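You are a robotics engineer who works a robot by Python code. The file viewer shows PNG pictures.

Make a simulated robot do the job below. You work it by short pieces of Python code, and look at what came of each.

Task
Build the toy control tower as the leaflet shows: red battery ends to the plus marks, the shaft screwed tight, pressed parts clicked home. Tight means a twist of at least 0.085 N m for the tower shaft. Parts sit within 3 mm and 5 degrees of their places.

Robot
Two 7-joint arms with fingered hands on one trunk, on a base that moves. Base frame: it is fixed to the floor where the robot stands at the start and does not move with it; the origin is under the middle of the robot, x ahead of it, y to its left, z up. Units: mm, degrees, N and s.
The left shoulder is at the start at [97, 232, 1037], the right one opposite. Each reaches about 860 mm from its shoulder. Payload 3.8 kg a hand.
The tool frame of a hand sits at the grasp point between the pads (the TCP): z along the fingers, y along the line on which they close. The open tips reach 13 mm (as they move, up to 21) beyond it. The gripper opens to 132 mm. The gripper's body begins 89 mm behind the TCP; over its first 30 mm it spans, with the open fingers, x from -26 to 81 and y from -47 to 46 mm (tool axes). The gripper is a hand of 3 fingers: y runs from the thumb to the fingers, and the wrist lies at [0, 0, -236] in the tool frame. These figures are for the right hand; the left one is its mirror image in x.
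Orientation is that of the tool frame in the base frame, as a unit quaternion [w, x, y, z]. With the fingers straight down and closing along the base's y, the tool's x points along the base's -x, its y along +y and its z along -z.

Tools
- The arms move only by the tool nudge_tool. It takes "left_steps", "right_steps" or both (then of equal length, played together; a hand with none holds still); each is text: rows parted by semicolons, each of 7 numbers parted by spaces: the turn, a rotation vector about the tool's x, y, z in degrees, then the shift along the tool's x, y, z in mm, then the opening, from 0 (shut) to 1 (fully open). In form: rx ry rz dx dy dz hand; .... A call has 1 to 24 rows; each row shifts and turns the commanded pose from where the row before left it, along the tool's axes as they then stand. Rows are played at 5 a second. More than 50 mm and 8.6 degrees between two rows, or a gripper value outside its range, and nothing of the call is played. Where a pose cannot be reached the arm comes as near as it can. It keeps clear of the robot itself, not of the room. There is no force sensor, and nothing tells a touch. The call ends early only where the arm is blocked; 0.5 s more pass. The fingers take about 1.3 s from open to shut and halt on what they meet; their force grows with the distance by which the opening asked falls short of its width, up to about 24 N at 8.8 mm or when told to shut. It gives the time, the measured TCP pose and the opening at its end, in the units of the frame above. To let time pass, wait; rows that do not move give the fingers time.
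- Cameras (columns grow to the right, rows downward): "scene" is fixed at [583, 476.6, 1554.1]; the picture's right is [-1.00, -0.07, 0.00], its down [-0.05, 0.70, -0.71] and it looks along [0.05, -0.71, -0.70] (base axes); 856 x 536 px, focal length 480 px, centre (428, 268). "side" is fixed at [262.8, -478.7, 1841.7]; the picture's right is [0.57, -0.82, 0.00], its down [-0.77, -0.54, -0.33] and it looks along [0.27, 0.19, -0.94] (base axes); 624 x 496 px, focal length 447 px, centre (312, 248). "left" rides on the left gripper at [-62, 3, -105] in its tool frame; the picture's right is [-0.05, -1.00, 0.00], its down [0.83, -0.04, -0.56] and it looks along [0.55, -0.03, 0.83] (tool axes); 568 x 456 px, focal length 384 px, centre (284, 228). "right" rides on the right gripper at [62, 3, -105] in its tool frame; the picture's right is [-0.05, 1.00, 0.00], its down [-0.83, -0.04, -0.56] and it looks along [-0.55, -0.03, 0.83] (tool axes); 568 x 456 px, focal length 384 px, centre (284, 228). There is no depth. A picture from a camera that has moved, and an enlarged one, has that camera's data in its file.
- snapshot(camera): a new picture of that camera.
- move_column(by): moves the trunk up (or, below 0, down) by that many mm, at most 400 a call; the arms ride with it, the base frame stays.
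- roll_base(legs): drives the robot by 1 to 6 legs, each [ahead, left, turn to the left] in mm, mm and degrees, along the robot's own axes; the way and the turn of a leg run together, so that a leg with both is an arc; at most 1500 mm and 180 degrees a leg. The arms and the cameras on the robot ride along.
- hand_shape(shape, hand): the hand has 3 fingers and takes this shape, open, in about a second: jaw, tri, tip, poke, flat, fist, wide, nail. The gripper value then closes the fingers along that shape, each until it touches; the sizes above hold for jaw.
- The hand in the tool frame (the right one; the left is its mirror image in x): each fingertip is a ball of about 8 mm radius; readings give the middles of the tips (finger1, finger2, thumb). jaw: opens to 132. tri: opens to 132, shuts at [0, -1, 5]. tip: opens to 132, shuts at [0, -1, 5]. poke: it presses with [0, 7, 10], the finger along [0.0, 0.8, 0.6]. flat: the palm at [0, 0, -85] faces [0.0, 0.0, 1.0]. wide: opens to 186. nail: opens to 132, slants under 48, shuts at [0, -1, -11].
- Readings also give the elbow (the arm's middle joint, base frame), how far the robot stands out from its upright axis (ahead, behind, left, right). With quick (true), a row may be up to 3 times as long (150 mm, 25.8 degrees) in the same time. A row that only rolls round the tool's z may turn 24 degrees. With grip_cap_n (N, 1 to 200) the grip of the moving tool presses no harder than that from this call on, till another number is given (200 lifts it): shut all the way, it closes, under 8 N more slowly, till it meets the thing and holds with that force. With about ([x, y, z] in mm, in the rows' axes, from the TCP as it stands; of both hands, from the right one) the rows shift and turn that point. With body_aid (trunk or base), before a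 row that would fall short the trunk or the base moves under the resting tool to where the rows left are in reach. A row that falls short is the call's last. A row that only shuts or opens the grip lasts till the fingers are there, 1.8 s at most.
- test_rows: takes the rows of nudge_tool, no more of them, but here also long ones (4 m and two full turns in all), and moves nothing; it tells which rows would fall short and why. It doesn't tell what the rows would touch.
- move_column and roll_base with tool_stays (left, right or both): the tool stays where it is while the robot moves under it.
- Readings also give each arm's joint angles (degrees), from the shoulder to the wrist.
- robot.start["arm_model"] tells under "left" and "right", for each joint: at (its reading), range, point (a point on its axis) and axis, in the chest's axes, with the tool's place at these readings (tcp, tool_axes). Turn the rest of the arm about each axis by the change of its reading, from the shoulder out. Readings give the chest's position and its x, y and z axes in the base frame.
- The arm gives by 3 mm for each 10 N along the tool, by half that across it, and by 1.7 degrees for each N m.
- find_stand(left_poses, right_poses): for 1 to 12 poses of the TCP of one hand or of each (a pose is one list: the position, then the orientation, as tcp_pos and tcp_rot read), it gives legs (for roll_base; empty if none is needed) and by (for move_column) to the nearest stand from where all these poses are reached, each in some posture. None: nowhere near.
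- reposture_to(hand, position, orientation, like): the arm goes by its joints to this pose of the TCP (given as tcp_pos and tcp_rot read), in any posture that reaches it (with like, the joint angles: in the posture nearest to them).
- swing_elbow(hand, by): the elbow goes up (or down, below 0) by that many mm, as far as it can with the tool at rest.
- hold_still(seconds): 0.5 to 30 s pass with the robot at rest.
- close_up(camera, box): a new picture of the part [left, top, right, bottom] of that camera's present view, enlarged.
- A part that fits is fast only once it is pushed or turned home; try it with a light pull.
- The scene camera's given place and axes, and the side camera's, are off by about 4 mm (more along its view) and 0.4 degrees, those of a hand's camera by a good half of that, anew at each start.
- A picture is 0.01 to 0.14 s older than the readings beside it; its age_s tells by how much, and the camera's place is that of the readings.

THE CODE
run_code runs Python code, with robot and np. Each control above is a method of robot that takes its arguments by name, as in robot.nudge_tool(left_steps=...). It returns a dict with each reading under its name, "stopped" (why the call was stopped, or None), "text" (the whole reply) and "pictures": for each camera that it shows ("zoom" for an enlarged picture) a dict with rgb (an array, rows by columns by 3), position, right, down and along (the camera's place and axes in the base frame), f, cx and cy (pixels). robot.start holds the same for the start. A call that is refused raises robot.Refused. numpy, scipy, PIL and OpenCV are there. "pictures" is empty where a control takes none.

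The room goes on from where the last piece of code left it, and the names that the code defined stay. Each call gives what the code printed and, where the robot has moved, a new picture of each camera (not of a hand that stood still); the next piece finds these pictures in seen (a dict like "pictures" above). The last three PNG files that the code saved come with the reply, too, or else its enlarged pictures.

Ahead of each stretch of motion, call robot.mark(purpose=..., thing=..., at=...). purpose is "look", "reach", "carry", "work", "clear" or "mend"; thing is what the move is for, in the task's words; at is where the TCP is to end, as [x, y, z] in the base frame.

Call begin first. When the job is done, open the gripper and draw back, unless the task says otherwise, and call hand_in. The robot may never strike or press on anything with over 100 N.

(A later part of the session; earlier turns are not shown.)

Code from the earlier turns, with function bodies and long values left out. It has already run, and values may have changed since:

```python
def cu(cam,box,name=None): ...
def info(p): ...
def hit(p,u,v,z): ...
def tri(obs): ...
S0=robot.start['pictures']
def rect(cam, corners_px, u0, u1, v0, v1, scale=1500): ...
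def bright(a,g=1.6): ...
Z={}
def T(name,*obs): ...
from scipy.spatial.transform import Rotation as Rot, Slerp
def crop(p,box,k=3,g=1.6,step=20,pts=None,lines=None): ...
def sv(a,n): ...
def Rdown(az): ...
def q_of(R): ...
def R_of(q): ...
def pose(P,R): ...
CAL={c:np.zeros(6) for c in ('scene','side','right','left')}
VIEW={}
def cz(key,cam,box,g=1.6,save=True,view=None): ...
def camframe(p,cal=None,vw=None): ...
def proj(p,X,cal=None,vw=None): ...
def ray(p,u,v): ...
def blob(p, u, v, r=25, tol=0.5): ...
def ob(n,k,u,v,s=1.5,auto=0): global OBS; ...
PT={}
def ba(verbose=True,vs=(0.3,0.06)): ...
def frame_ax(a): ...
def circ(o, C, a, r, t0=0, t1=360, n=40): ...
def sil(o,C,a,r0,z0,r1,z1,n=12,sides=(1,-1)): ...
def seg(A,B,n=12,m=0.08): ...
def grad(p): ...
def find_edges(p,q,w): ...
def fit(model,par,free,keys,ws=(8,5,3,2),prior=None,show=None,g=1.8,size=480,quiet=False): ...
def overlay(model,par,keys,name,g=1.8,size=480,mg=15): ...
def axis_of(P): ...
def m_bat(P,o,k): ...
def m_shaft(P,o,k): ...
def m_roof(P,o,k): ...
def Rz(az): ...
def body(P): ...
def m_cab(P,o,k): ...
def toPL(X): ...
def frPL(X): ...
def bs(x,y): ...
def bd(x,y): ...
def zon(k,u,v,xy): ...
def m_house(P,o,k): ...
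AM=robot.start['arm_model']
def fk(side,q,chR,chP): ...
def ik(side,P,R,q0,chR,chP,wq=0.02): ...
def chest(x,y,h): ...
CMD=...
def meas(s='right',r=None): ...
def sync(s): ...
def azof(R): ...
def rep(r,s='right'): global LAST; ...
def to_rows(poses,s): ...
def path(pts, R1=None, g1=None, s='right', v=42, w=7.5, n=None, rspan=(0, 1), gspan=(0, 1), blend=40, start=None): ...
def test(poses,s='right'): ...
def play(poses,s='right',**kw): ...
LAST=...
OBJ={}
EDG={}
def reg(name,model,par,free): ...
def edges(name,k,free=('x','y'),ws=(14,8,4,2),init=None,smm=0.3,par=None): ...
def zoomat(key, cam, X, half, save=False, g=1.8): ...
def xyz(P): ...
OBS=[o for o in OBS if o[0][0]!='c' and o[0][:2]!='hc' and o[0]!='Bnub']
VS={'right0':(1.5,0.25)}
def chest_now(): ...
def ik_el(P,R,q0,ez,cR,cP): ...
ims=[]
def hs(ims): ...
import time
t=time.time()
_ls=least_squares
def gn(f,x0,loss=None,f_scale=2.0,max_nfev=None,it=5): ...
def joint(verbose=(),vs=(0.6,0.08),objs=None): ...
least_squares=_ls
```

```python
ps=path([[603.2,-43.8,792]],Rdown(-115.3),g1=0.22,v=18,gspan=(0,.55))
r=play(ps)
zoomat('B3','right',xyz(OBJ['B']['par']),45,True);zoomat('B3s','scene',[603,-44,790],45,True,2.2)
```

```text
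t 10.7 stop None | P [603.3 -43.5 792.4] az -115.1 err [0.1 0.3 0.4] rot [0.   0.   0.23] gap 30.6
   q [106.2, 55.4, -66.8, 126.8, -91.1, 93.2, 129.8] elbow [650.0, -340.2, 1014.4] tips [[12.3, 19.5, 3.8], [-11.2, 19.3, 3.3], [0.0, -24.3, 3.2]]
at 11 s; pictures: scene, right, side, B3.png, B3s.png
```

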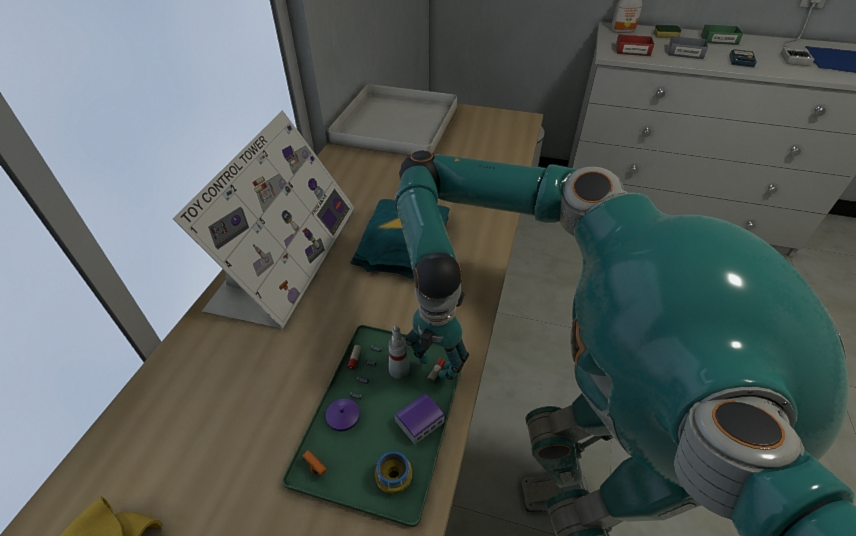

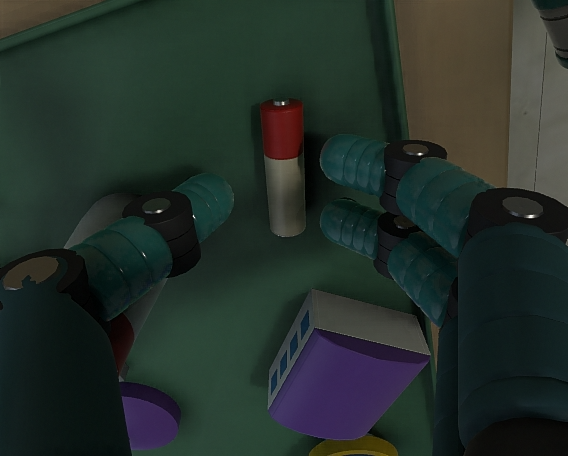

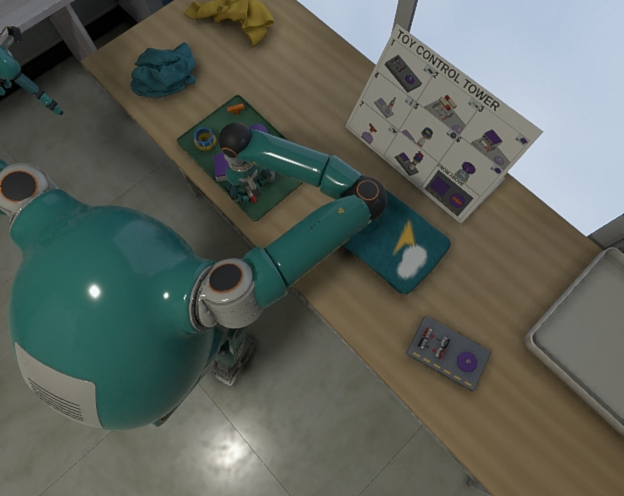

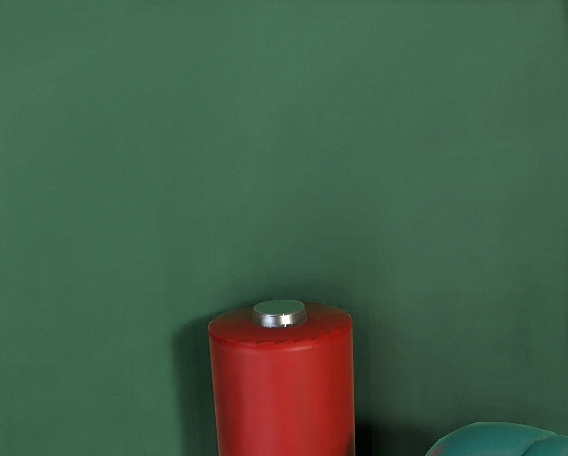

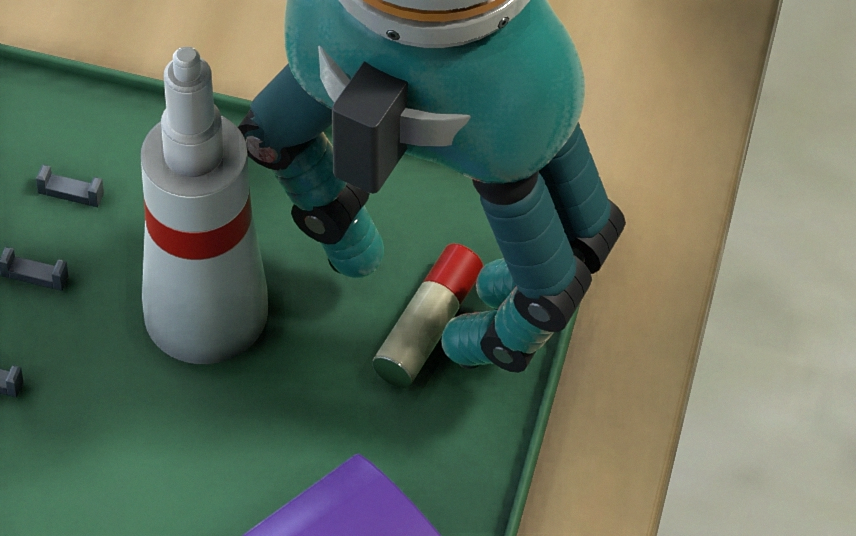

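```python
def zoomat(key,cam,X,half,save=False,g=1.8):
    p=dict(robot.snapshot(camera=cam)['pictures'][cam],cam=cam) if cam=='right' else dict(S0[cam],cam=cam)
    u,v=proj(p,X);d=(np.array(X)-p['position'])@p['along'];H,W=p['rgb'].shape[:2];h=max(half*p['f']/d,H/12);w=h*W/H
    h=min(h,H/2);w=min(w,W/2);u=np.clip(u,w,W-w);v=np.clip(v,h,H-h)
    return cz(key,cam,[int(u-w),int(v-h),int(u+w),int(v+h)],g,save)
def m_tips(P,o,k):
    ls=[]
    for t in P['tips']:
        C=np.array([P['x'],P['y'],P['z']])+P['R']@np.array(t);a=o-C;ls.append(circ(C+np.array([0,0,1e3]),C,a,P.get('r',8),0,360,40))
    return ls
def tipspar(): P,R=meas();return dict(x=P[0],y=P[1],z=P[2],R=R,tips=LAST['right_fingertips'])
zoomat('B3','right',[603,-44,775],42);zoomat('B3d','side',[603,-44,790],45)
edges('B','B3',ws=(14,8,4,2));zoomat('H3','right',xyz(OBJ['HS']['par'])+[0,0,12],50);i1=edges('HS','H3')
joint(objs=['B'])
sv(hs([overlay(m_tips,tipspar(),['B3','B3s','B3d'],None,g=2.4,size=400)]),'a')
```

```text
B B3 shift {'x': 0.03, 'y': -0.7} edges 62 / 82
HS H3 shift {'x': 0.08, 'y': -0.85} edges 55 / 66
bad sets (mm): {}
cost 44.0
scene [-1.6  -0.65  5.86  0.14 -0.04  0.03] [1.51 1.75 1.54 0.09 0.1  0.1 ]
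side [-1.65  0.42 -0.9  -0.13  0.03  0.  ] [1.46 1.61 1.98 0.08 0.07 0.11]
right [ 0.07  0.73  1.27 -0.09 -0.12  0.05] [0.75 1.09 1.6  0.07 0.08 0.1 ]
views [[-0.4, -0.1, 0.0], [0.6, 0.3, 0.2], [-1.0, -0.5, -0.9], [-0.1, -0.2, -0.3], [0.2, 0.2, 0.2]]
B {'x': 603.73, 'y': -43.61, 'z': 767.56, 'az': -115.29, 'r': 7.1, 'L': 48.89, 'b': 7.51} sd [0.78 0.85 1.8 ]
at 11 s; pictures: a.png
```

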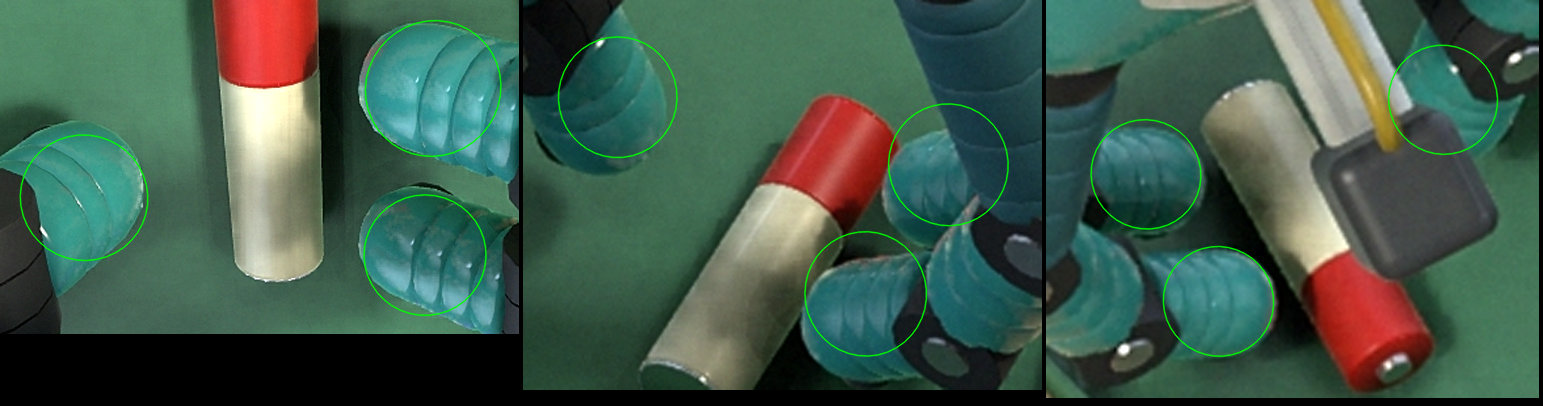

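```python
TIPO=[] # (key, X, u, v, sigma px)
def tipobs(k,i,du,dv,mm):
    P,R=meas();X=P+R@np.array(LAST['right_fingertips'][i]);p=Z[k];s=p['f']/((X-p['position'])@p['along'])
    u,v=proj(p,X)+np.array([du,dv])*s;TIPO.append((k,X,u,v,mm*s))
for i,(a,b) in enumerate([(-5,23),(-4,24),(-6,17)]): tipobs('B3s',i,a/7.5,b/7.5,0.9)
for i,(a,b) in enumerate([(-6,0),(-5,-7),(-4,-12)]): tipobs('B3',i,a/8,b/8,0.9)
for i,(a,b) in enumerate([(2,0),(4,4)]): tipobs('B3d',i,a/6.9,b/6.9,0.9)
_gn=gn
def gn(f,x0,**k):
    def f2(x):
        cal={c:x[6*i:6*i+6] for i,c in enumerate(['scene','side','right'])}
        return np.concatenate([f(x)]+[(proj(Z[k_],X,cal,{})-[u,v])/s for k_,X,u,v,s in TIPO])
    return _gn(f2,x0,**k)
joint(verbose=['stud','dash0','dash5'])
sv(overlay(m_tips,tipspar(),['B3','B3s','B3d'],None,g=2.4,size=400),'a')
```

```text
bad sets (mm): {}
cost 48.0
scene [-1.31 -2.68  4.35  0.17 -0.01  0.04] [1.35 1.42 1.02 0.09 0.09 0.09]
side [-1.95  0.2  -3.57 -0.13  0.05  0.02] [1.41 1.49 1.4  0.07 0.06 0.1 ]
right [ 0.42  1.8  -1.61 -0.1  -0.16  0.06] [0.4  0.45 0.72 0.07 0.07 0.09]
views [[-0.6, -0.1, 0.1], [0.2, 0.2, 0.2], [-1.4, -0.4, -0.8], [-0.1, -0.2, -0.4], [0.2, 0.2, 0.1]]
  res lf2 lf_sc [2.93 0.78]
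A {'x': 764.8, 'y': -63.1, 'z': 770.55, 'az': 84.2, 'r': 7.09, 'L': 48.85, 'b': 7.46} sd [0.4  0.53 0.7 ]
B {'x': 603.07, 'y': -44.23, 'z': 770.77, 'az': -115.32, 'r': 7.09, 'L': 48.85, 'b': 7.51} sd [0.35 0.37 0.67]
SH {'x': 675.03, 'y': -45.52, 'z': 764.62, 'r0': 20.6, 'r1': 16.15, 'h1': 82.92, 'b0': 51.74, 'b1': 65.27, 'r2': 8.95, 'r3': 7.1, 'r4': 3.95, 'h3': 129.42} sd [0.36 0.42 0.7 ]
CB {'x': 661.27, 'y': 158.54, 'z': 762.64} sd [0.51 0.46 0.7 ]
RF {'x': 764.31, 'y': 57.78, 'z': 763.65} sd [0.44 0.54 0.71]
HS {'x': 627.14, 'y': 60.33, 'z': 764.22, 'az': 42.85, 'l': 32.62, 'w': 27.85, 'h': 24.14} sd [0.4 0.4 0.7]
stud [ 544.24 -719.94  795.57]
dash0 [ 503.07 -745.4   777.61]
dash5 [ 492.31 -615.6   777.84]
at 11 s; pictures: a.png
```

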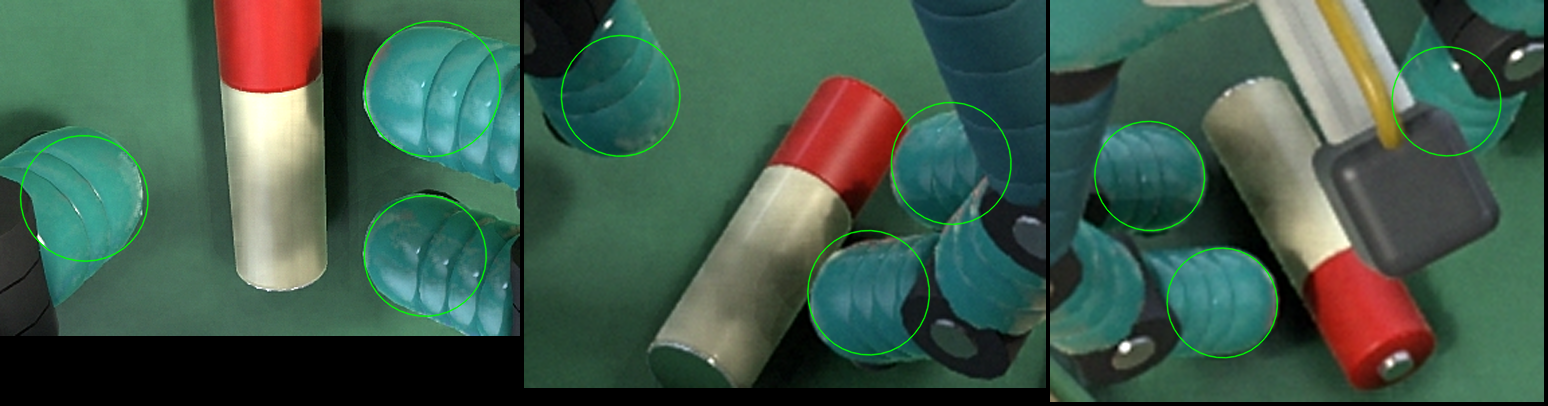

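```python
R=Rdown(-115.3);P=xyz(OBJ['B']['par'])+R@[0.6,1.2,0];P[2]=776.4
ps=path([P],R,n=4);ps+=[(P,R,0.0)]
r=play(ps,grip_cap_n=10)
zoomat('B4','right',P,36,True,2.2);zoomat('B4s','scene',P,35,True,2.4)
```

```text
t 12.4 stop None | P [602.4 -44.  778. ] az -115.1 err [0.67 0.26 1.6 ] rot [ 0.03 -0.25  0.23] gap 14.4
   q [104.8, 55.0, -67.9, 127.2, -93.5, 92.5, 130.1] elbow [647.0, -339.2, 1004.3] tips [[11.6, 15.4, 5.1], [-11.9, 14.6, 5.1], [0.9, -16.4, 4.0]]
at 12 s; pictures: scene, right, side, B4.png, B4s.png
```

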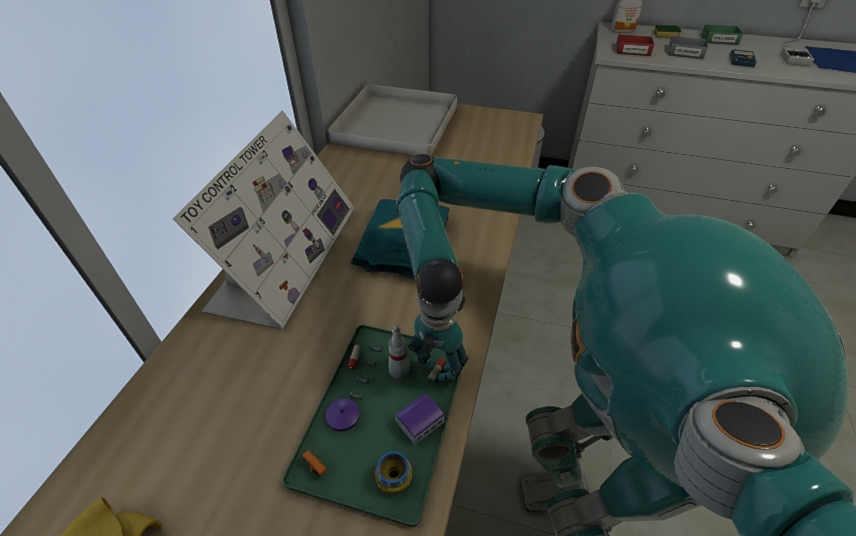

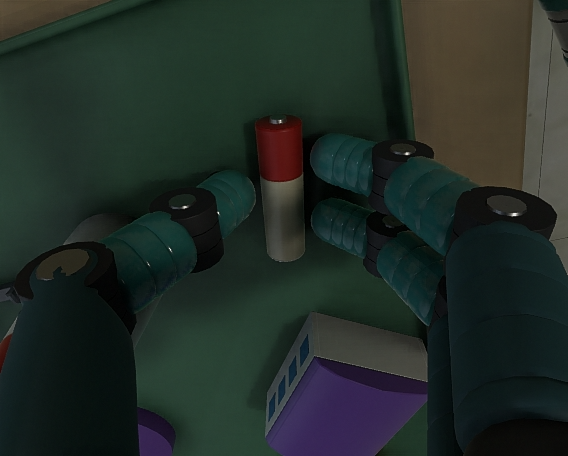

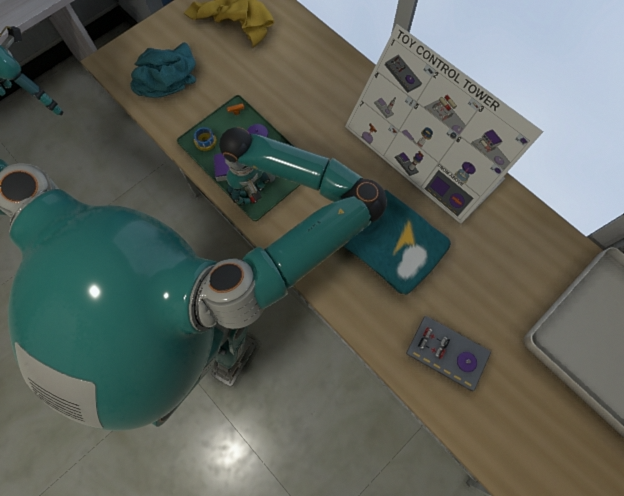

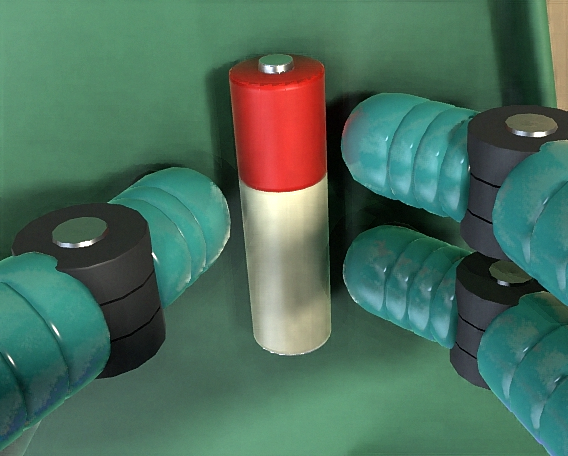

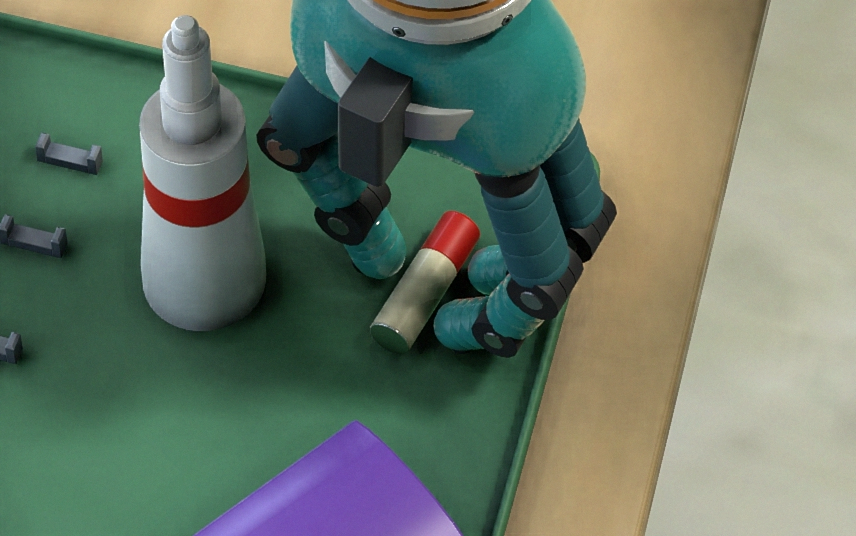

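```python
r=robot.snapshot(camera='right');print(r['text'][:900]);print(r['pictures']['right']['age_s'],Z['B4']['age_s'])
zoomat('B4','right',P,30)
sv(overlay(m_tips,tipspar(),['B4','B4s'],None,g=2.4,size=520),'a')
```

```text
taken
0.092 0.092
at 12 s; pictures: a.png
```

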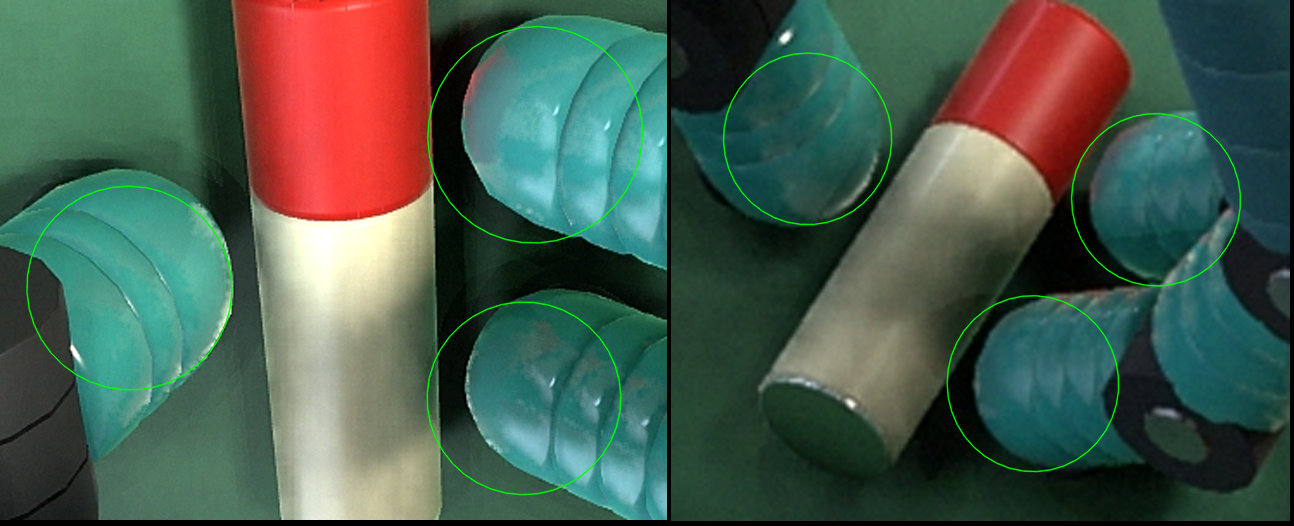

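```python
d=PT['dash0']-PT['dash5'];PL=dict(x=PT['stud'][0],y=PT['stud'][1],z=777.7,az=float(np.degrees(np.arctan2(d[1],d[0]))))
robot.mark(purpose='carry',thing='battery (first)',at=frPL([-86.8,-14.05,20]).tolist())
P0=CMD['right']['P'].copy();R=CMD['right']['R']
ps=[(P0,R,0.0)]*2+path([P0+[-2,-4,45]],n=5)
r=play(ps)
zoomat('B5','right',CMD['right']['P'],36,True,2.2)
print(frPL([-86.8,-14.05,20]))
ps=path([[598,-110,890],[530,-560,880],frPL([-86.8,-14.05,70])],Rdown(PL['az']),blend=80,v=45);test(ps)
```

```text
t 14.2 stop None | P [600.8 -49.7 822. ] az -115.1 err [ 1.07 -1.44  0.6 ] rot [0.1  0.06 0.23] gap 11.0
   q [110.4, 57.4, -65.0, 127.8, -85.6, 94.5, 130.4] elbow [649.3, -340.5, 1033.4] tips [[12.0, 11.9, 4.9], [-12.0, 12.6, 5.7], [-0.6, -14.1, 4.1]]
[ 523.07 -634.6   797.7 ]
16 rows: every row is in reach
right fingertips at the last pose, as now bent (base frame): [[512.0, -648.0, 843.0], [510.0, -624.0, 843.0], [537.0, -634.0, 844.0]]
at 14 s; pictures: scene, right, side, B5.png
```

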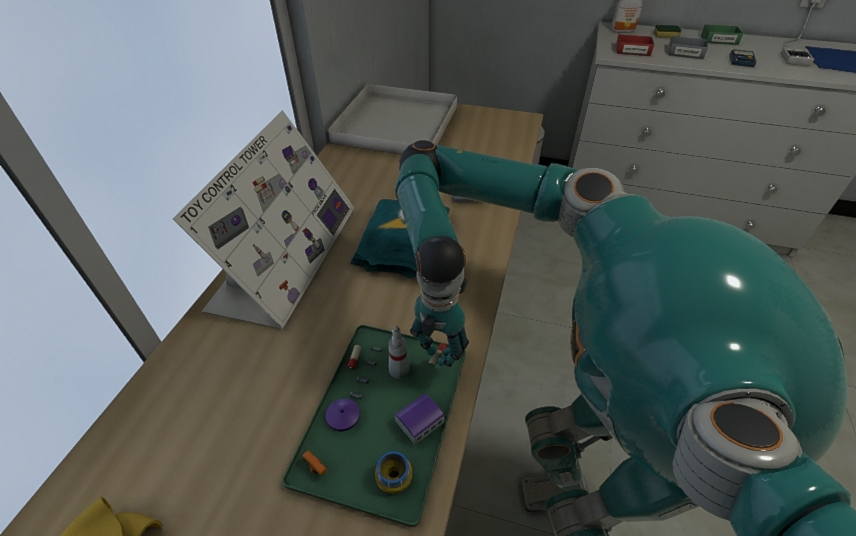

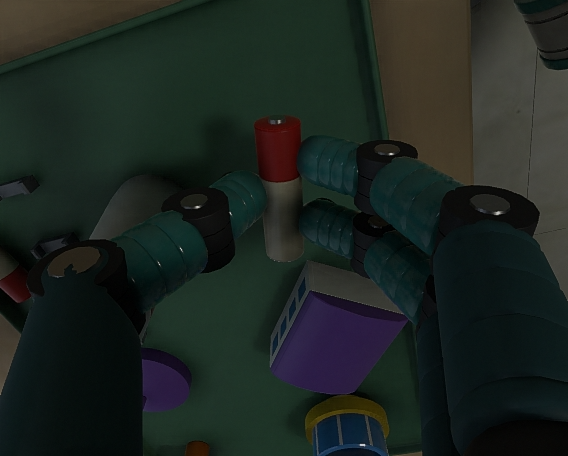

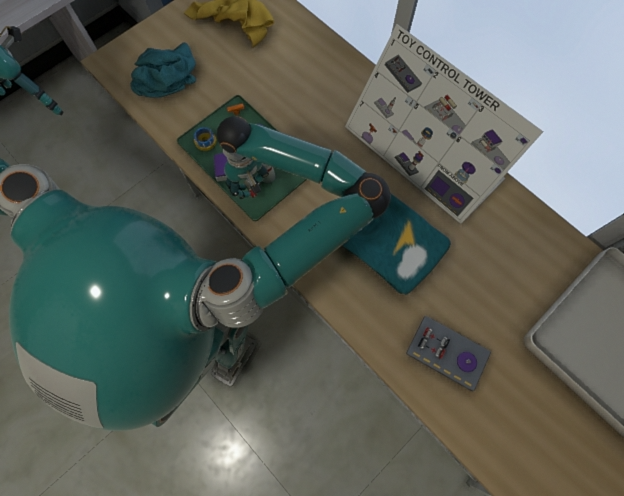

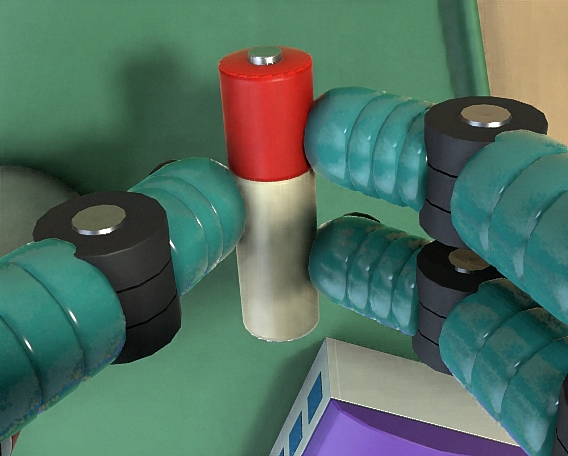

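```python
ps=path([[590,-110,865],[530,-580,865],frPL([-86.8,-14.05,48])],Rdown(PL['az']),blend=60,v=45,rspan=(.15,.9))
if test(ps):
    r=play(ps)
    zoomat('P1','right',frPL([-86.8,0,15]),55,True,2.2);zoomat('P1s','scene',frPL([-86.8,0,25]),55,True,2.4)
```

```text
16 rows: right hand would fall short: row 12, 13, 14, 15 (row 12: joint 2 at its end (1 is at the shoulder); short by 33.0 mm and 2.0 degrees; another posture of the arm reaches the last pose; with body_aid the robot looks for a place from which the rows are in reach)
right fingertips at the last pose, as now bent (base frame): [[512.0, -648.0, 821.0], [510.0, -624.0, 821.0], [537.0, -634.0, 822.0]]
at 14 s; pictures: scene, side
```

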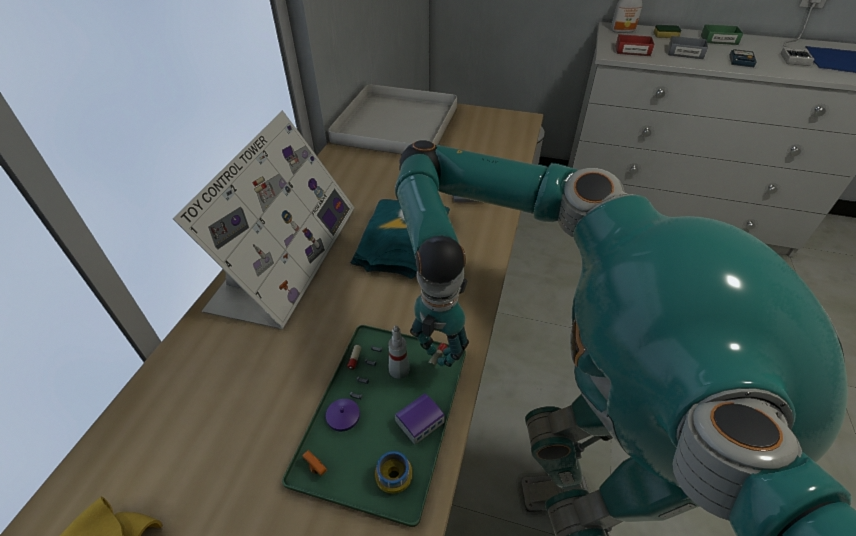

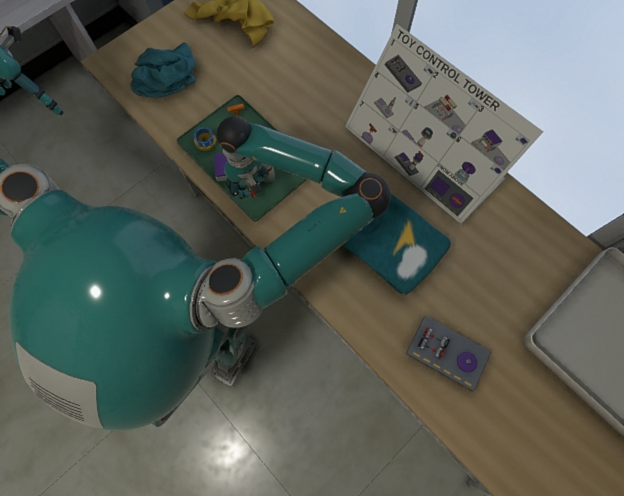

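```python
cR,cP=chest_now();qn=np.array(LAST['right_joint angles'],float)
def ik_j(P,R,q0,j,val):
    rg=np.array(AM['right']['range']);lo,hi=rg[:,0]-30,rg[:,1]+30
    def f(q):
        p,r,pts=fk('right',q,cR,cP);return np.r_[p-P,Rot.from_matrix(r@R.T).as_rotvec()*300,(q[j]-val)]
    s=least_squares(f,np.array(q0,float),max_nfev=100);return s.x,np.linalg.norm(s.fun[:6])
def jpath(q0,q1,n=7):
    out=[]
    for u in np.linspace(0,1,n+2)[1:-1]:
        p,r,pts=fk('right',q0+(q1-q0)*u,cR,cP);out.append((*p.round().astype(int).tolist(),round(float(np.degrees(np.arccos(-r[2,2])))),int(pts[3][2])))
    return out
for nm,X in [('holder',frPL([-86.8,0,18])),('hover',frPL([-86.8,0,60])),('shaft',frPL([0,0,80])),('top',frPL([0,0,195]))]:
    print(nm,X)
    for q0,js in [([-20,65,70,90,-100,100,-20],(-55,-35,-15)),([120,135,-80,90,-80,90,-20],(80,100,120,140)),([150,70,-120,90,-20,60,-20],(140,165))]:
        for v in js:
            q,e=ik_j(X,Rdown(-85),q0,0,v);print('   ',q.round(),round(e,1),fk('right',q,cR,cP)[2][3].round())
```

```text
holder [ 537.07 -633.44  795.7 ]
    [-55.  74.  70. 100. -81.  79. -12.] 0.0 [ 249. -570. 1084.]
    [-35.  69.  67. 100. -91.  94. -11.] 0.0 [ 244. -575. 1013.]
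    [ -15.   63.   66.  101. -103.  110.  -13.] 0.0 [ 262. -567.  934.]
    [ 80. 141. -94. 102. -56.  55. -26.] 0.0 [ 308. -520. 1187.]
    [ 100.  142. -102.  102.  -68.   65.  -20.] 0.0 [ 278. -537. 1147.]
    [ 120.  145. -109.  102.  -79.   77.  -16.] 0.0 [ 257. -548. 1095.]
    [ 140.  150. -113.  101.  -91.   90.  -15.] 0.0 [ 249. -552. 1031.]
    [ 140.  150. -113.  101.  -91.   90.  -15.] 0.0 [ 249. -552. 1031.]
    [ 165.  157. -114.  101. -107.  109.  -18.] 0.0 [ 268. -541.  941.]
hover [ 537.07 -633.44  837.7 ]
    [-55.  73.  78.  99. -80.  87. -12.] 0.0 [ 245. -569. 1087.]
    [-35.  70.  74. 100. -90. 101. -11.] 0.0 [ 249. -576. 1019.]
    [ -15.   66.   72.  100. -101.  116.  -12.] 0.0 [ 273. -572.  948.]
    [ 80. 144. -89. 101. -55.  62. -26.] 0.0 [ 293. -512. 1197.]
    [100. 145. -95. 101. -67.  73. -20.] 0.0 [ 267. -532. 1152.]
    [ 120.  147. -101.  101.  -78.   84.  -17.] 0.0 [ 252. -546. 1098.]
    [ 140.  149. -106.  101.  -89.   97.  -15.] 0.0 [ 252. -553. 1036.]
    [ 140.  149. -106.  101.  -89.   97.  -15.] 0.0 [ 252. -553. 1036.]
    [ 165.  154. -108.  100. -105.  115.  -17.] 0.0 [ 277. -547.  954.]
shaft [ 544.24 -719.94  857.7 ]
    [-55.  80.  77.  75. -78.  89. -29.] 0.0 [ 284. -572. 1092.]
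    [-35.  77.  74.  76. -91. 101. -28.] 0.0 [ 286. -580. 1038.]
    [ -15.   74.   73.   76. -106.  114.  -30.] 0.0 [ 306. -579.  981.]
    [ 80. 136. -92.  77. -48.  70. -42.] 0.0 [ 329. -529. 1176.]
    [100. 137. -98.  77. -62.  78. -37.] 0.0 [ 308. -543. 1142.]
    [ 120.  139. -102.   77.  -75.   87.  -33.] 0.0 [ 295. -555. 1101.]
    [ 140.  141. -105.   76.  -89.   98.  -32.] 0.0 [ 294. -561. 1054.]
    [ 140.  141. -105.   76.  -89.   98.  -32.] 0.0 [ 294. -561. 1054.]
    [ 165.  145. -107.   76. -109.  112.  -34.] 0.0 [ 314. -560.  991.]
top [ 544.24 -719.94  972.7 ]
    [-55.  85.  98.  65. -85. 110. -31.] 0.0 [ 307. -570. 1106.]
    [-35.  85.  93.  65. -98. 119. -32.] 0.0 [ 323. -577. 1067.]
    [ -15.   86.   88.   65. -112.  128.  -34.] 0.0 [ 348. -578. 1034.]
    [ 80. 139. -76.  67. -53.  90. -42.] 0.0 [ 322. -521. 1189.]
    [100. 137. -78.  67. -68.  99. -37.] 0.0 [ 312. -540. 1151.]
    [120. 135. -81.  67. -82. 108. -35.] 0.0 [ 315. -554. 1113.]
    [140. 134. -86.  67. -96. 117. -35.] 0.0 [ 327. -562. 1078.]
    [140. 134. -86.  67. -96. 117. -35.] 0.0 [ 327. -562. 1078.]
    [ 165.  134.  -92.   67. -114.  127.  -38.] 0.0 [ 353. -564. 1040.]
at 14 s; pictures: none, as the robot has not moved
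```

```python
print(LAST['robot x, y, heading'],cP)
cR0,cP0=chest_now();rx,ry,rh=LAST['robot x, y, heading']
def chest2(x,y,h): return Rz(h-rh)@cR0,Rz(h-rh)@(cP0-[rx,ry,0])+[x,y,0]
for st in [(206,-28,9.5),(235,0,0),(250,15,-5),(260,20,-8)]:
    cR,cP=chest2(*st);print(st,'edge',round(515-st[0]*.979+st[1]*.203))
    for nm,X in [('mid',[590,-450,865]),('mid2',[560,-560,865]),('hover',frPL([-86.8,-14,60])),('holder',frPL([-86.8,-14,18])),('shaft',frPL([0,0,80])),('top',frPL([0,0,195]))]:
        o=[ik_j(np.array(X,float),Rdown(-85),[v,135,-80,90,-80,90,-20],0,v)[0].round().astype(int).tolist() for v in (90,120)];print('   ',nm,o)
    for n,X,az in [('radar',[789,156,795],-127),('cab',[661,158,800],-90),('house',[627,60,785],-137)]:
        q,e=ik_el(np.array(X,float),Rdown(az),np.array([110,30,-55,90,-90,100,110.]),1030,cR,cP);pts=fk('right',q,cR,cP)[2];print('   ',n,q.round(),round(e,1),round(np.linalg.norm(pts[5]-pts[1])))
```

```text
[206.1, -28.4, 9.5] [ 255.1  -19.9 1022.9]
(206, -28, 9.5) edge 308
    mid [[90, 139, -70, 126, -66, 73, 16], [120, 136, -89, 127, -75, 87, 21]]
    mid2 [[90, 146, -82, 113, -63, 72, -8], [120, 145, -94, 113, -77, 88, -2]]
    hover [[90, 147, -94, 103, -61, 67, -24], [120, 149, -101, 102, -78, 85, -18]]
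    holder [[90, 143, -100, 104, -62, 59, -24], [120, 148, -109, 103, -80, 77, -17]]
    shaft [[90, 137, -95, 77, -55, 74, -39], [120, 139, -102, 77, -75, 87, -33]]
    top [[90, 138, -77, 67, -61, 95, -40], [120, 135, -81, 67, -82, 108, -35]]
    radar [123.  15. -75.  43. -90.  90. 101.] 0.0 599
    cab [121.  23. -74.  80. -90.  91.  93.] 0.0 512
    house [117.  40. -76. 107. -90.  88. 150.] 0.0 416
(235, 0, 0) edge 285
    mid [[90, 128, -63, 124, -68, 77, 16], [120, 126, -87, 124, -75, 86, 19]]
    mid2 [[90, 136, -75, 110, -65, 75, -8], [120, 134, -92, 110, -76, 87, -4]]
    hover [[90, 137, -86, 100, -63, 70, -24], [120, 138, -100, 99, -77, 83, -19]]
    holder [[90, 134, -92, 100, -64, 63, -23], [120, 136, -108, 100, -78, 76, -19]]
    shaft [[90, 126, -86, 73, -60, 78, -39], [120, 127, -102, 73, -74, 86, -35]]
    top [[90, 126, -65, 62, -68, 100, -39], [120, 124, -80, 63, -82, 107, -37]]
    radar [125.   7. -75.  42. -90.  90. 100.] 0.0 599
    cab [123.  15. -74.  81. -90.  91.  92.] 0.0 511
    house [119.  32. -77. 107. -90.  88. 148.] 0.0 416
(250, 15, -5) edge 273
    mid [[90, 122, -60, 121, -70, 80, 16], [120, 121, -86, 122, -75, 86, 18]]
    mid2 [[90, 130, -71, 108, -67, 77, -8], [120, 128, -92, 108, -76, 87, -5]]
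    hover [[90, 131, -82, 97, -65, 72, -24], [120, 131, -100, 97, -76, 83, -20]]
    holder [[90, 129, -88, 98, -66, 65, -23], [120, 130, -107, 98, -77, 75, -20]]
    shaft [[90, 120, -80, 70, -63, 81, -39], [120, 120, -101, 69, -73, 86, -37]]
    top [[90, 118, -57, 58, -74, 103, -40], [120, 117, -79, 59, -83, 107, -39]]
    radar [126.   3. -74.  43. -91.  90.  99.] 0.0 599
    cab [124.  12. -74.  81. -90.  91.  92.] 0.0 509
    house [120.  29. -77. 108. -90.  88. 147.] 0.0 414
(260, 20, -8) edge 265
    mid [[90, 119, -58, 121, -71, 82, 16], [120, 117, -86, 121, -75, 86, 17]]
    mid2 [[90, 126, -68, 107, -68, 79, -8], [120, 125, -91, 107, -76, 87, -5]]
    hover [[90, 128, -80, 96, -66, 74, -23], [120, 128, -99, 96, -76, 82, -20]]
    holder [[90, 126, -86, 97, -67, 67, -23], [120, 126, -107, 97, -77, 75, -20]]
    shaft [[90, 117, -77, 69, -66, 83, -38], [120, 117, -101, 69, -72, 86, -37]]
    top [[90, 114, -52, 57, -78, 106, -40], [120, 113, -78, 58, -83, 107, -39]]
    radar [127.  -0. -74.  42. -91.  90.  98.] 0.0 600
    cab [124.   9. -74.  81. -90.  91.  91.] 0.0 509
    house [120.  26. -77. 107. -90.  88. 147.] 0.0 415
at 14 s; pictures: none, as the robot has not moved
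```

```python
r=robot.roll_base(legs=[[42,33,-11.5]]);LAST=r;sync('left');sync('right');rep(r);print(r['robot x, y, heading'],r['chest position'])
ps=path([[612,-160,865],[535,-590,865],frPL([-86.8,-14.05,48])],Rdown(PL['az']),blend=60,v=45,rspan=(.05,.9))
if test(ps):
    r=play(ps)
    zoomat('P1','right',frPL([-86.8,0,15]),55,True,2.2);zoomat('P1s','scene',frPL([-86.8,0,25]),55,True,2.4)
```

```text
t 15.7 stop None | P [628.2 -93.8 822.4] az -126.9 err [0. 0. 0.] rot [0. 0. 0.] gap 11.0
   q [110.4, 57.3, -65.0, 127.8, -85.6, 94.5, 130.4] elbow [614.6, -390.0, 1036.4] tips [[12.0, 11.9, 4.9], [-12.0, 12.6, 5.7], [-0.6, -14.1, 4.1]]
[242.5, 4.7, -2.0] [294.6, 2.9, 1021.9]
15 rows: every row is in reach
right fingertips at the last pose, as now bent (base frame): [[512.0, -647.0, 819.0], [509.0, -623.0, 819.0], [536.0, -633.0, 820.0]]
t 19.1 stop None | P [ 521.7 -633.6  824.1] az -85.2 err [-1.37  1.   -1.6 ] rot [ 0.25 -0.07  0.04] gap 5.0
   q [94.2, 134.6, -88.5, 100.1, -65.9, 70.2, -22.7] elbow [260.9, -521.7, 1147.2] tips [[12.1, 4.9, 2.5], [-11.8, 5.1, 2.4], [-0.4, -4.7, 1.8]]
at 19 s; pictures: scene, right, left, side, P1.png, P1s.png
```

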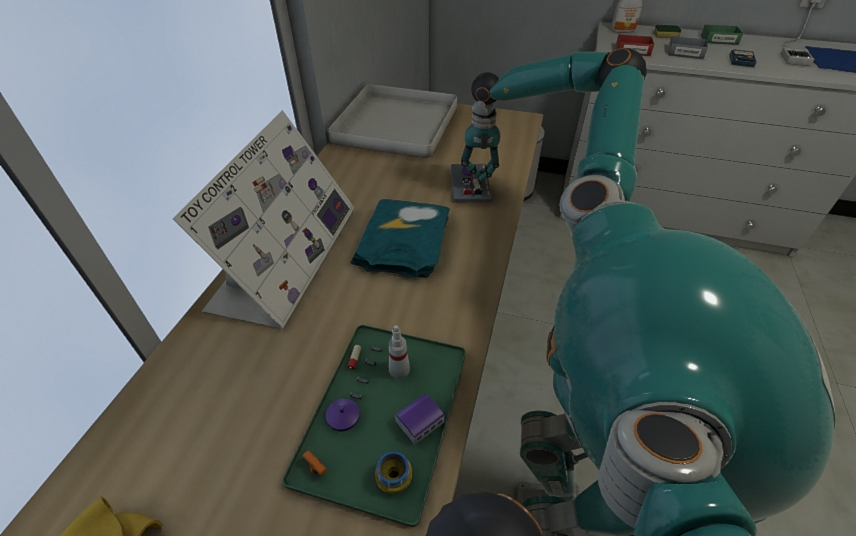

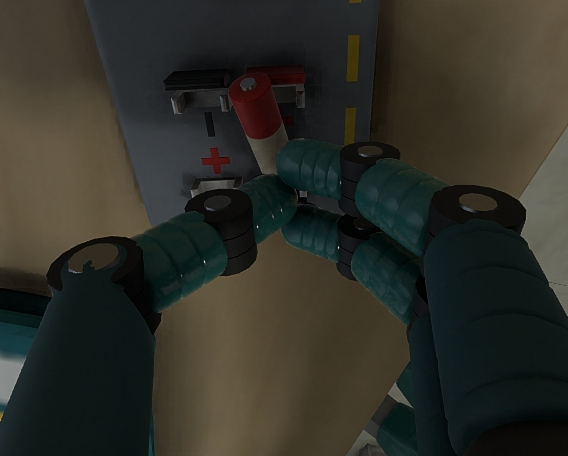

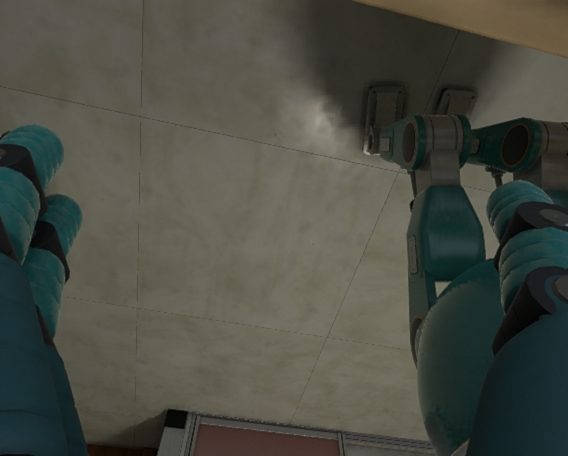

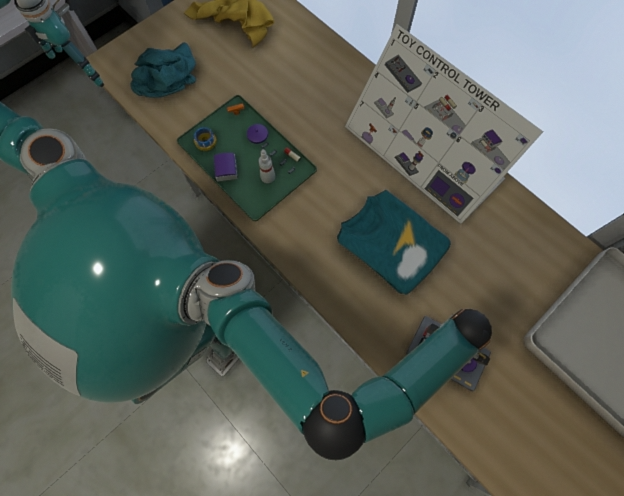

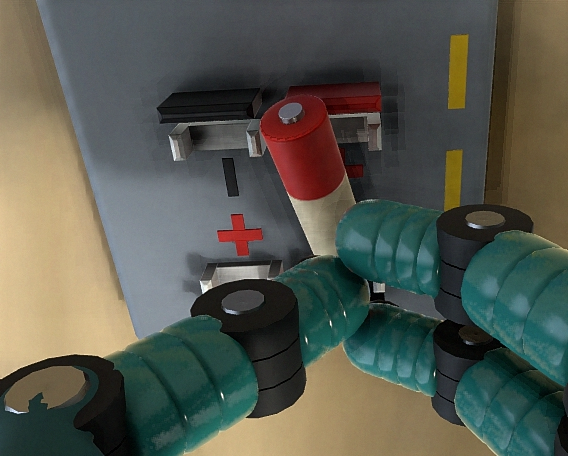

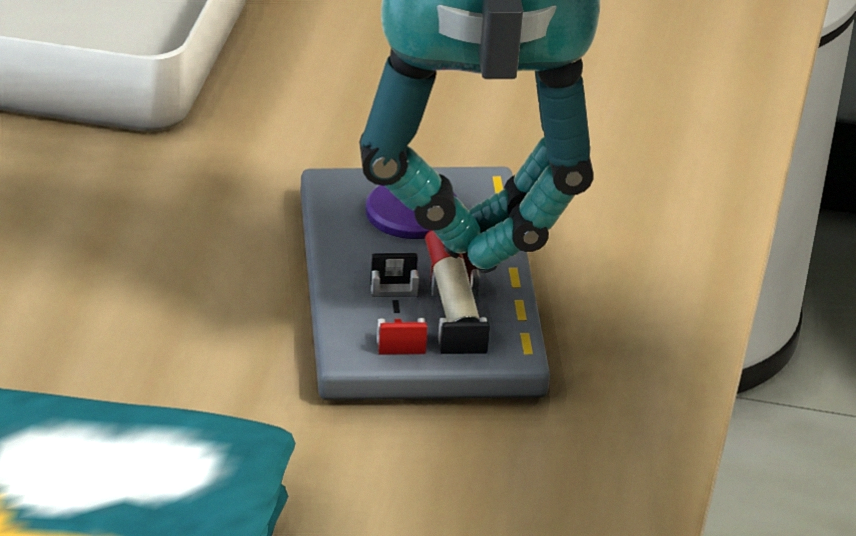

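```python
r=robot.hold_still(seconds=1.0);rep(r)
zoomat('P1','right',frPL([-86.8,0,15]),55,True,2.2);zoomat('P1s','scene',frPL([-86.8,0,25]),55,True,2.4)
```

```text
t 20.1 stop None | P [ 521.6 -633.8  824.1] az -85.2 err [-1.47  0.8  -1.6 ] rot [0.16 0.01 0.04] gap 0.0
   q [94.2, 134.6, -88.5, 100.2, -66.0, 70.1, -22.6] elbow [260.9, -521.7, 1147.2] tips [[12.0, 2.4, 3.4], [-12.0, 3.4, 4.1], [0.3, -4.0, 2.9]]
at 20 s; pictures: scene, right, side, P1.png, P1s.png
```

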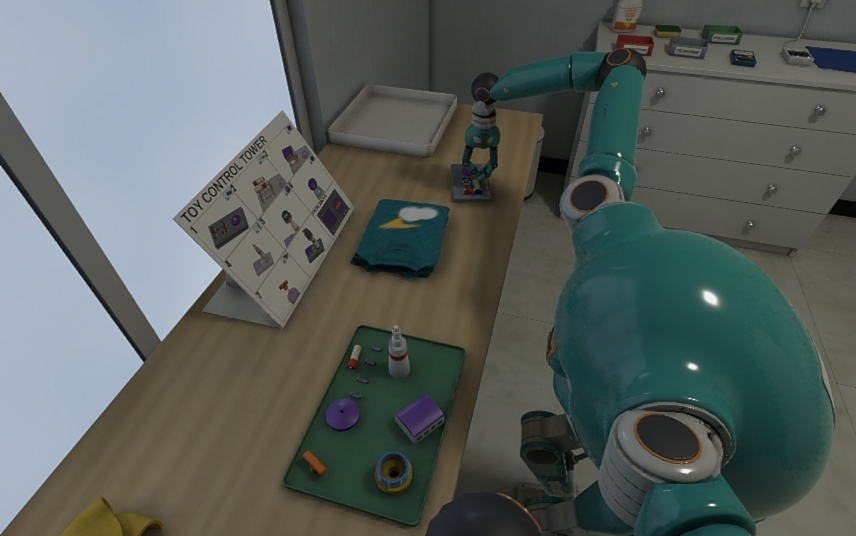

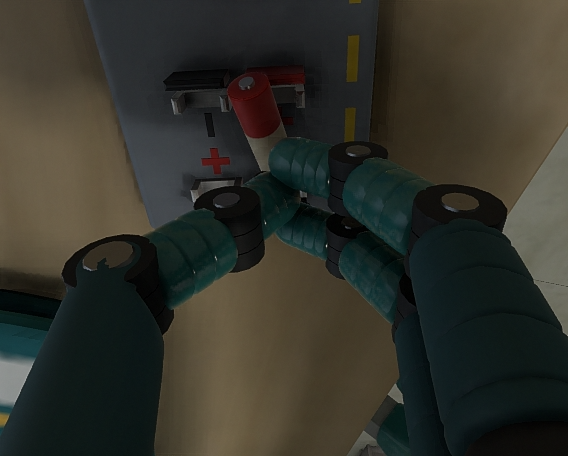

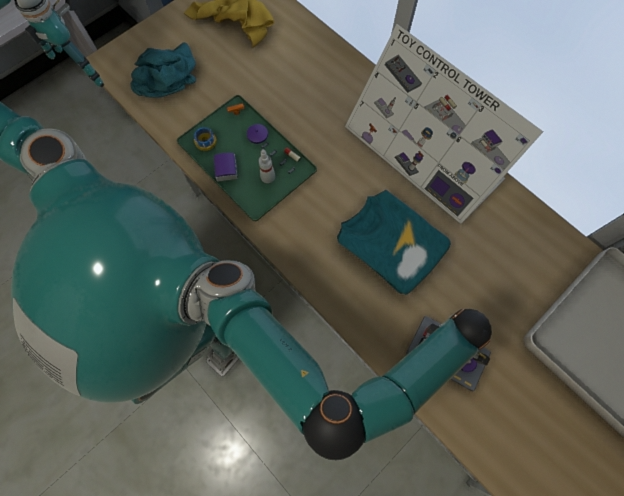

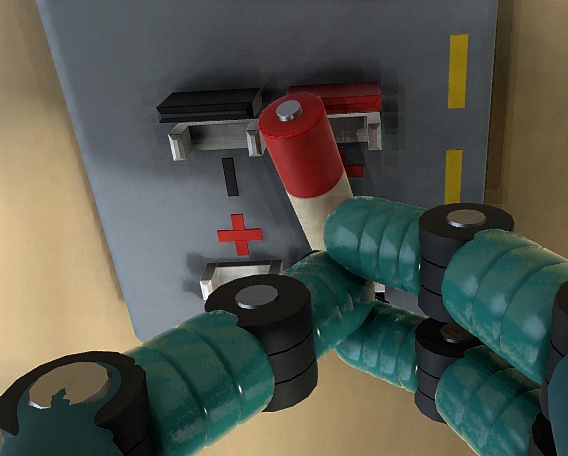

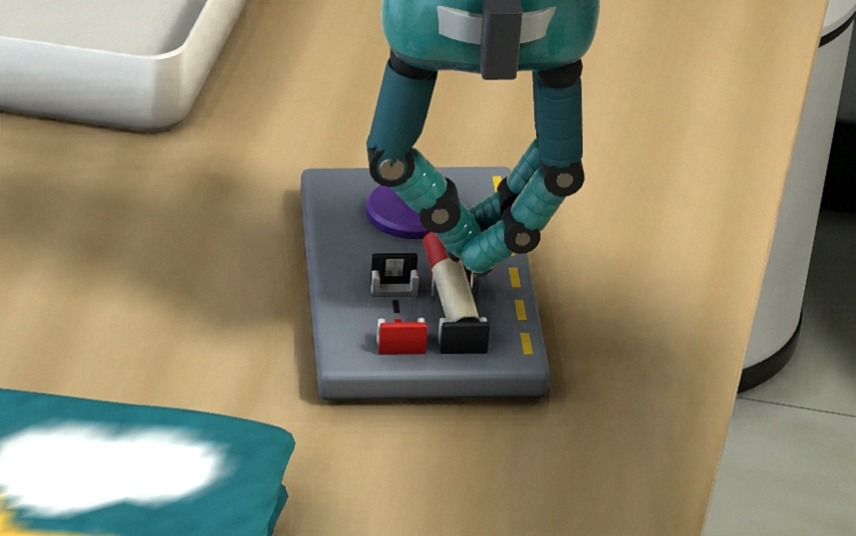

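```python
zoomat('P1f','right',frPL([-86.8,-10,15]),100)
zoomat('P1s2','scene',frPL([-86.8,0,15]),30)
ob('minusF','P1',230,177,auto=24);ob('plusF','P1',240,235,auto=28);ob('dash3','P1',458,72,auto=45)
print(proj(Z['P1'],np.array([PT['minusF'],PT['dash2'],PT['dash3'],PT['dash4']])))
tp=tipspar()
sv(hs([overlay(m_tips,tp,['P1','P1s2'],None,g=2.4,size=400,mg=60)]),'a')
sv(crop(Z['P1s2'],[250,60,650,500],2,2.4,20),'b')
```

```text
minusF P1 0.5 -0.7 | plusF P1 -0.1 0.1 | dash3 P1 -0.1 -1.2 | [[232.56 176.61]
 [465.35 -60.16]
 [459.53  72.62]
 [454.75 181.18]]
at 20 s; pictures: a.png, b.png
```

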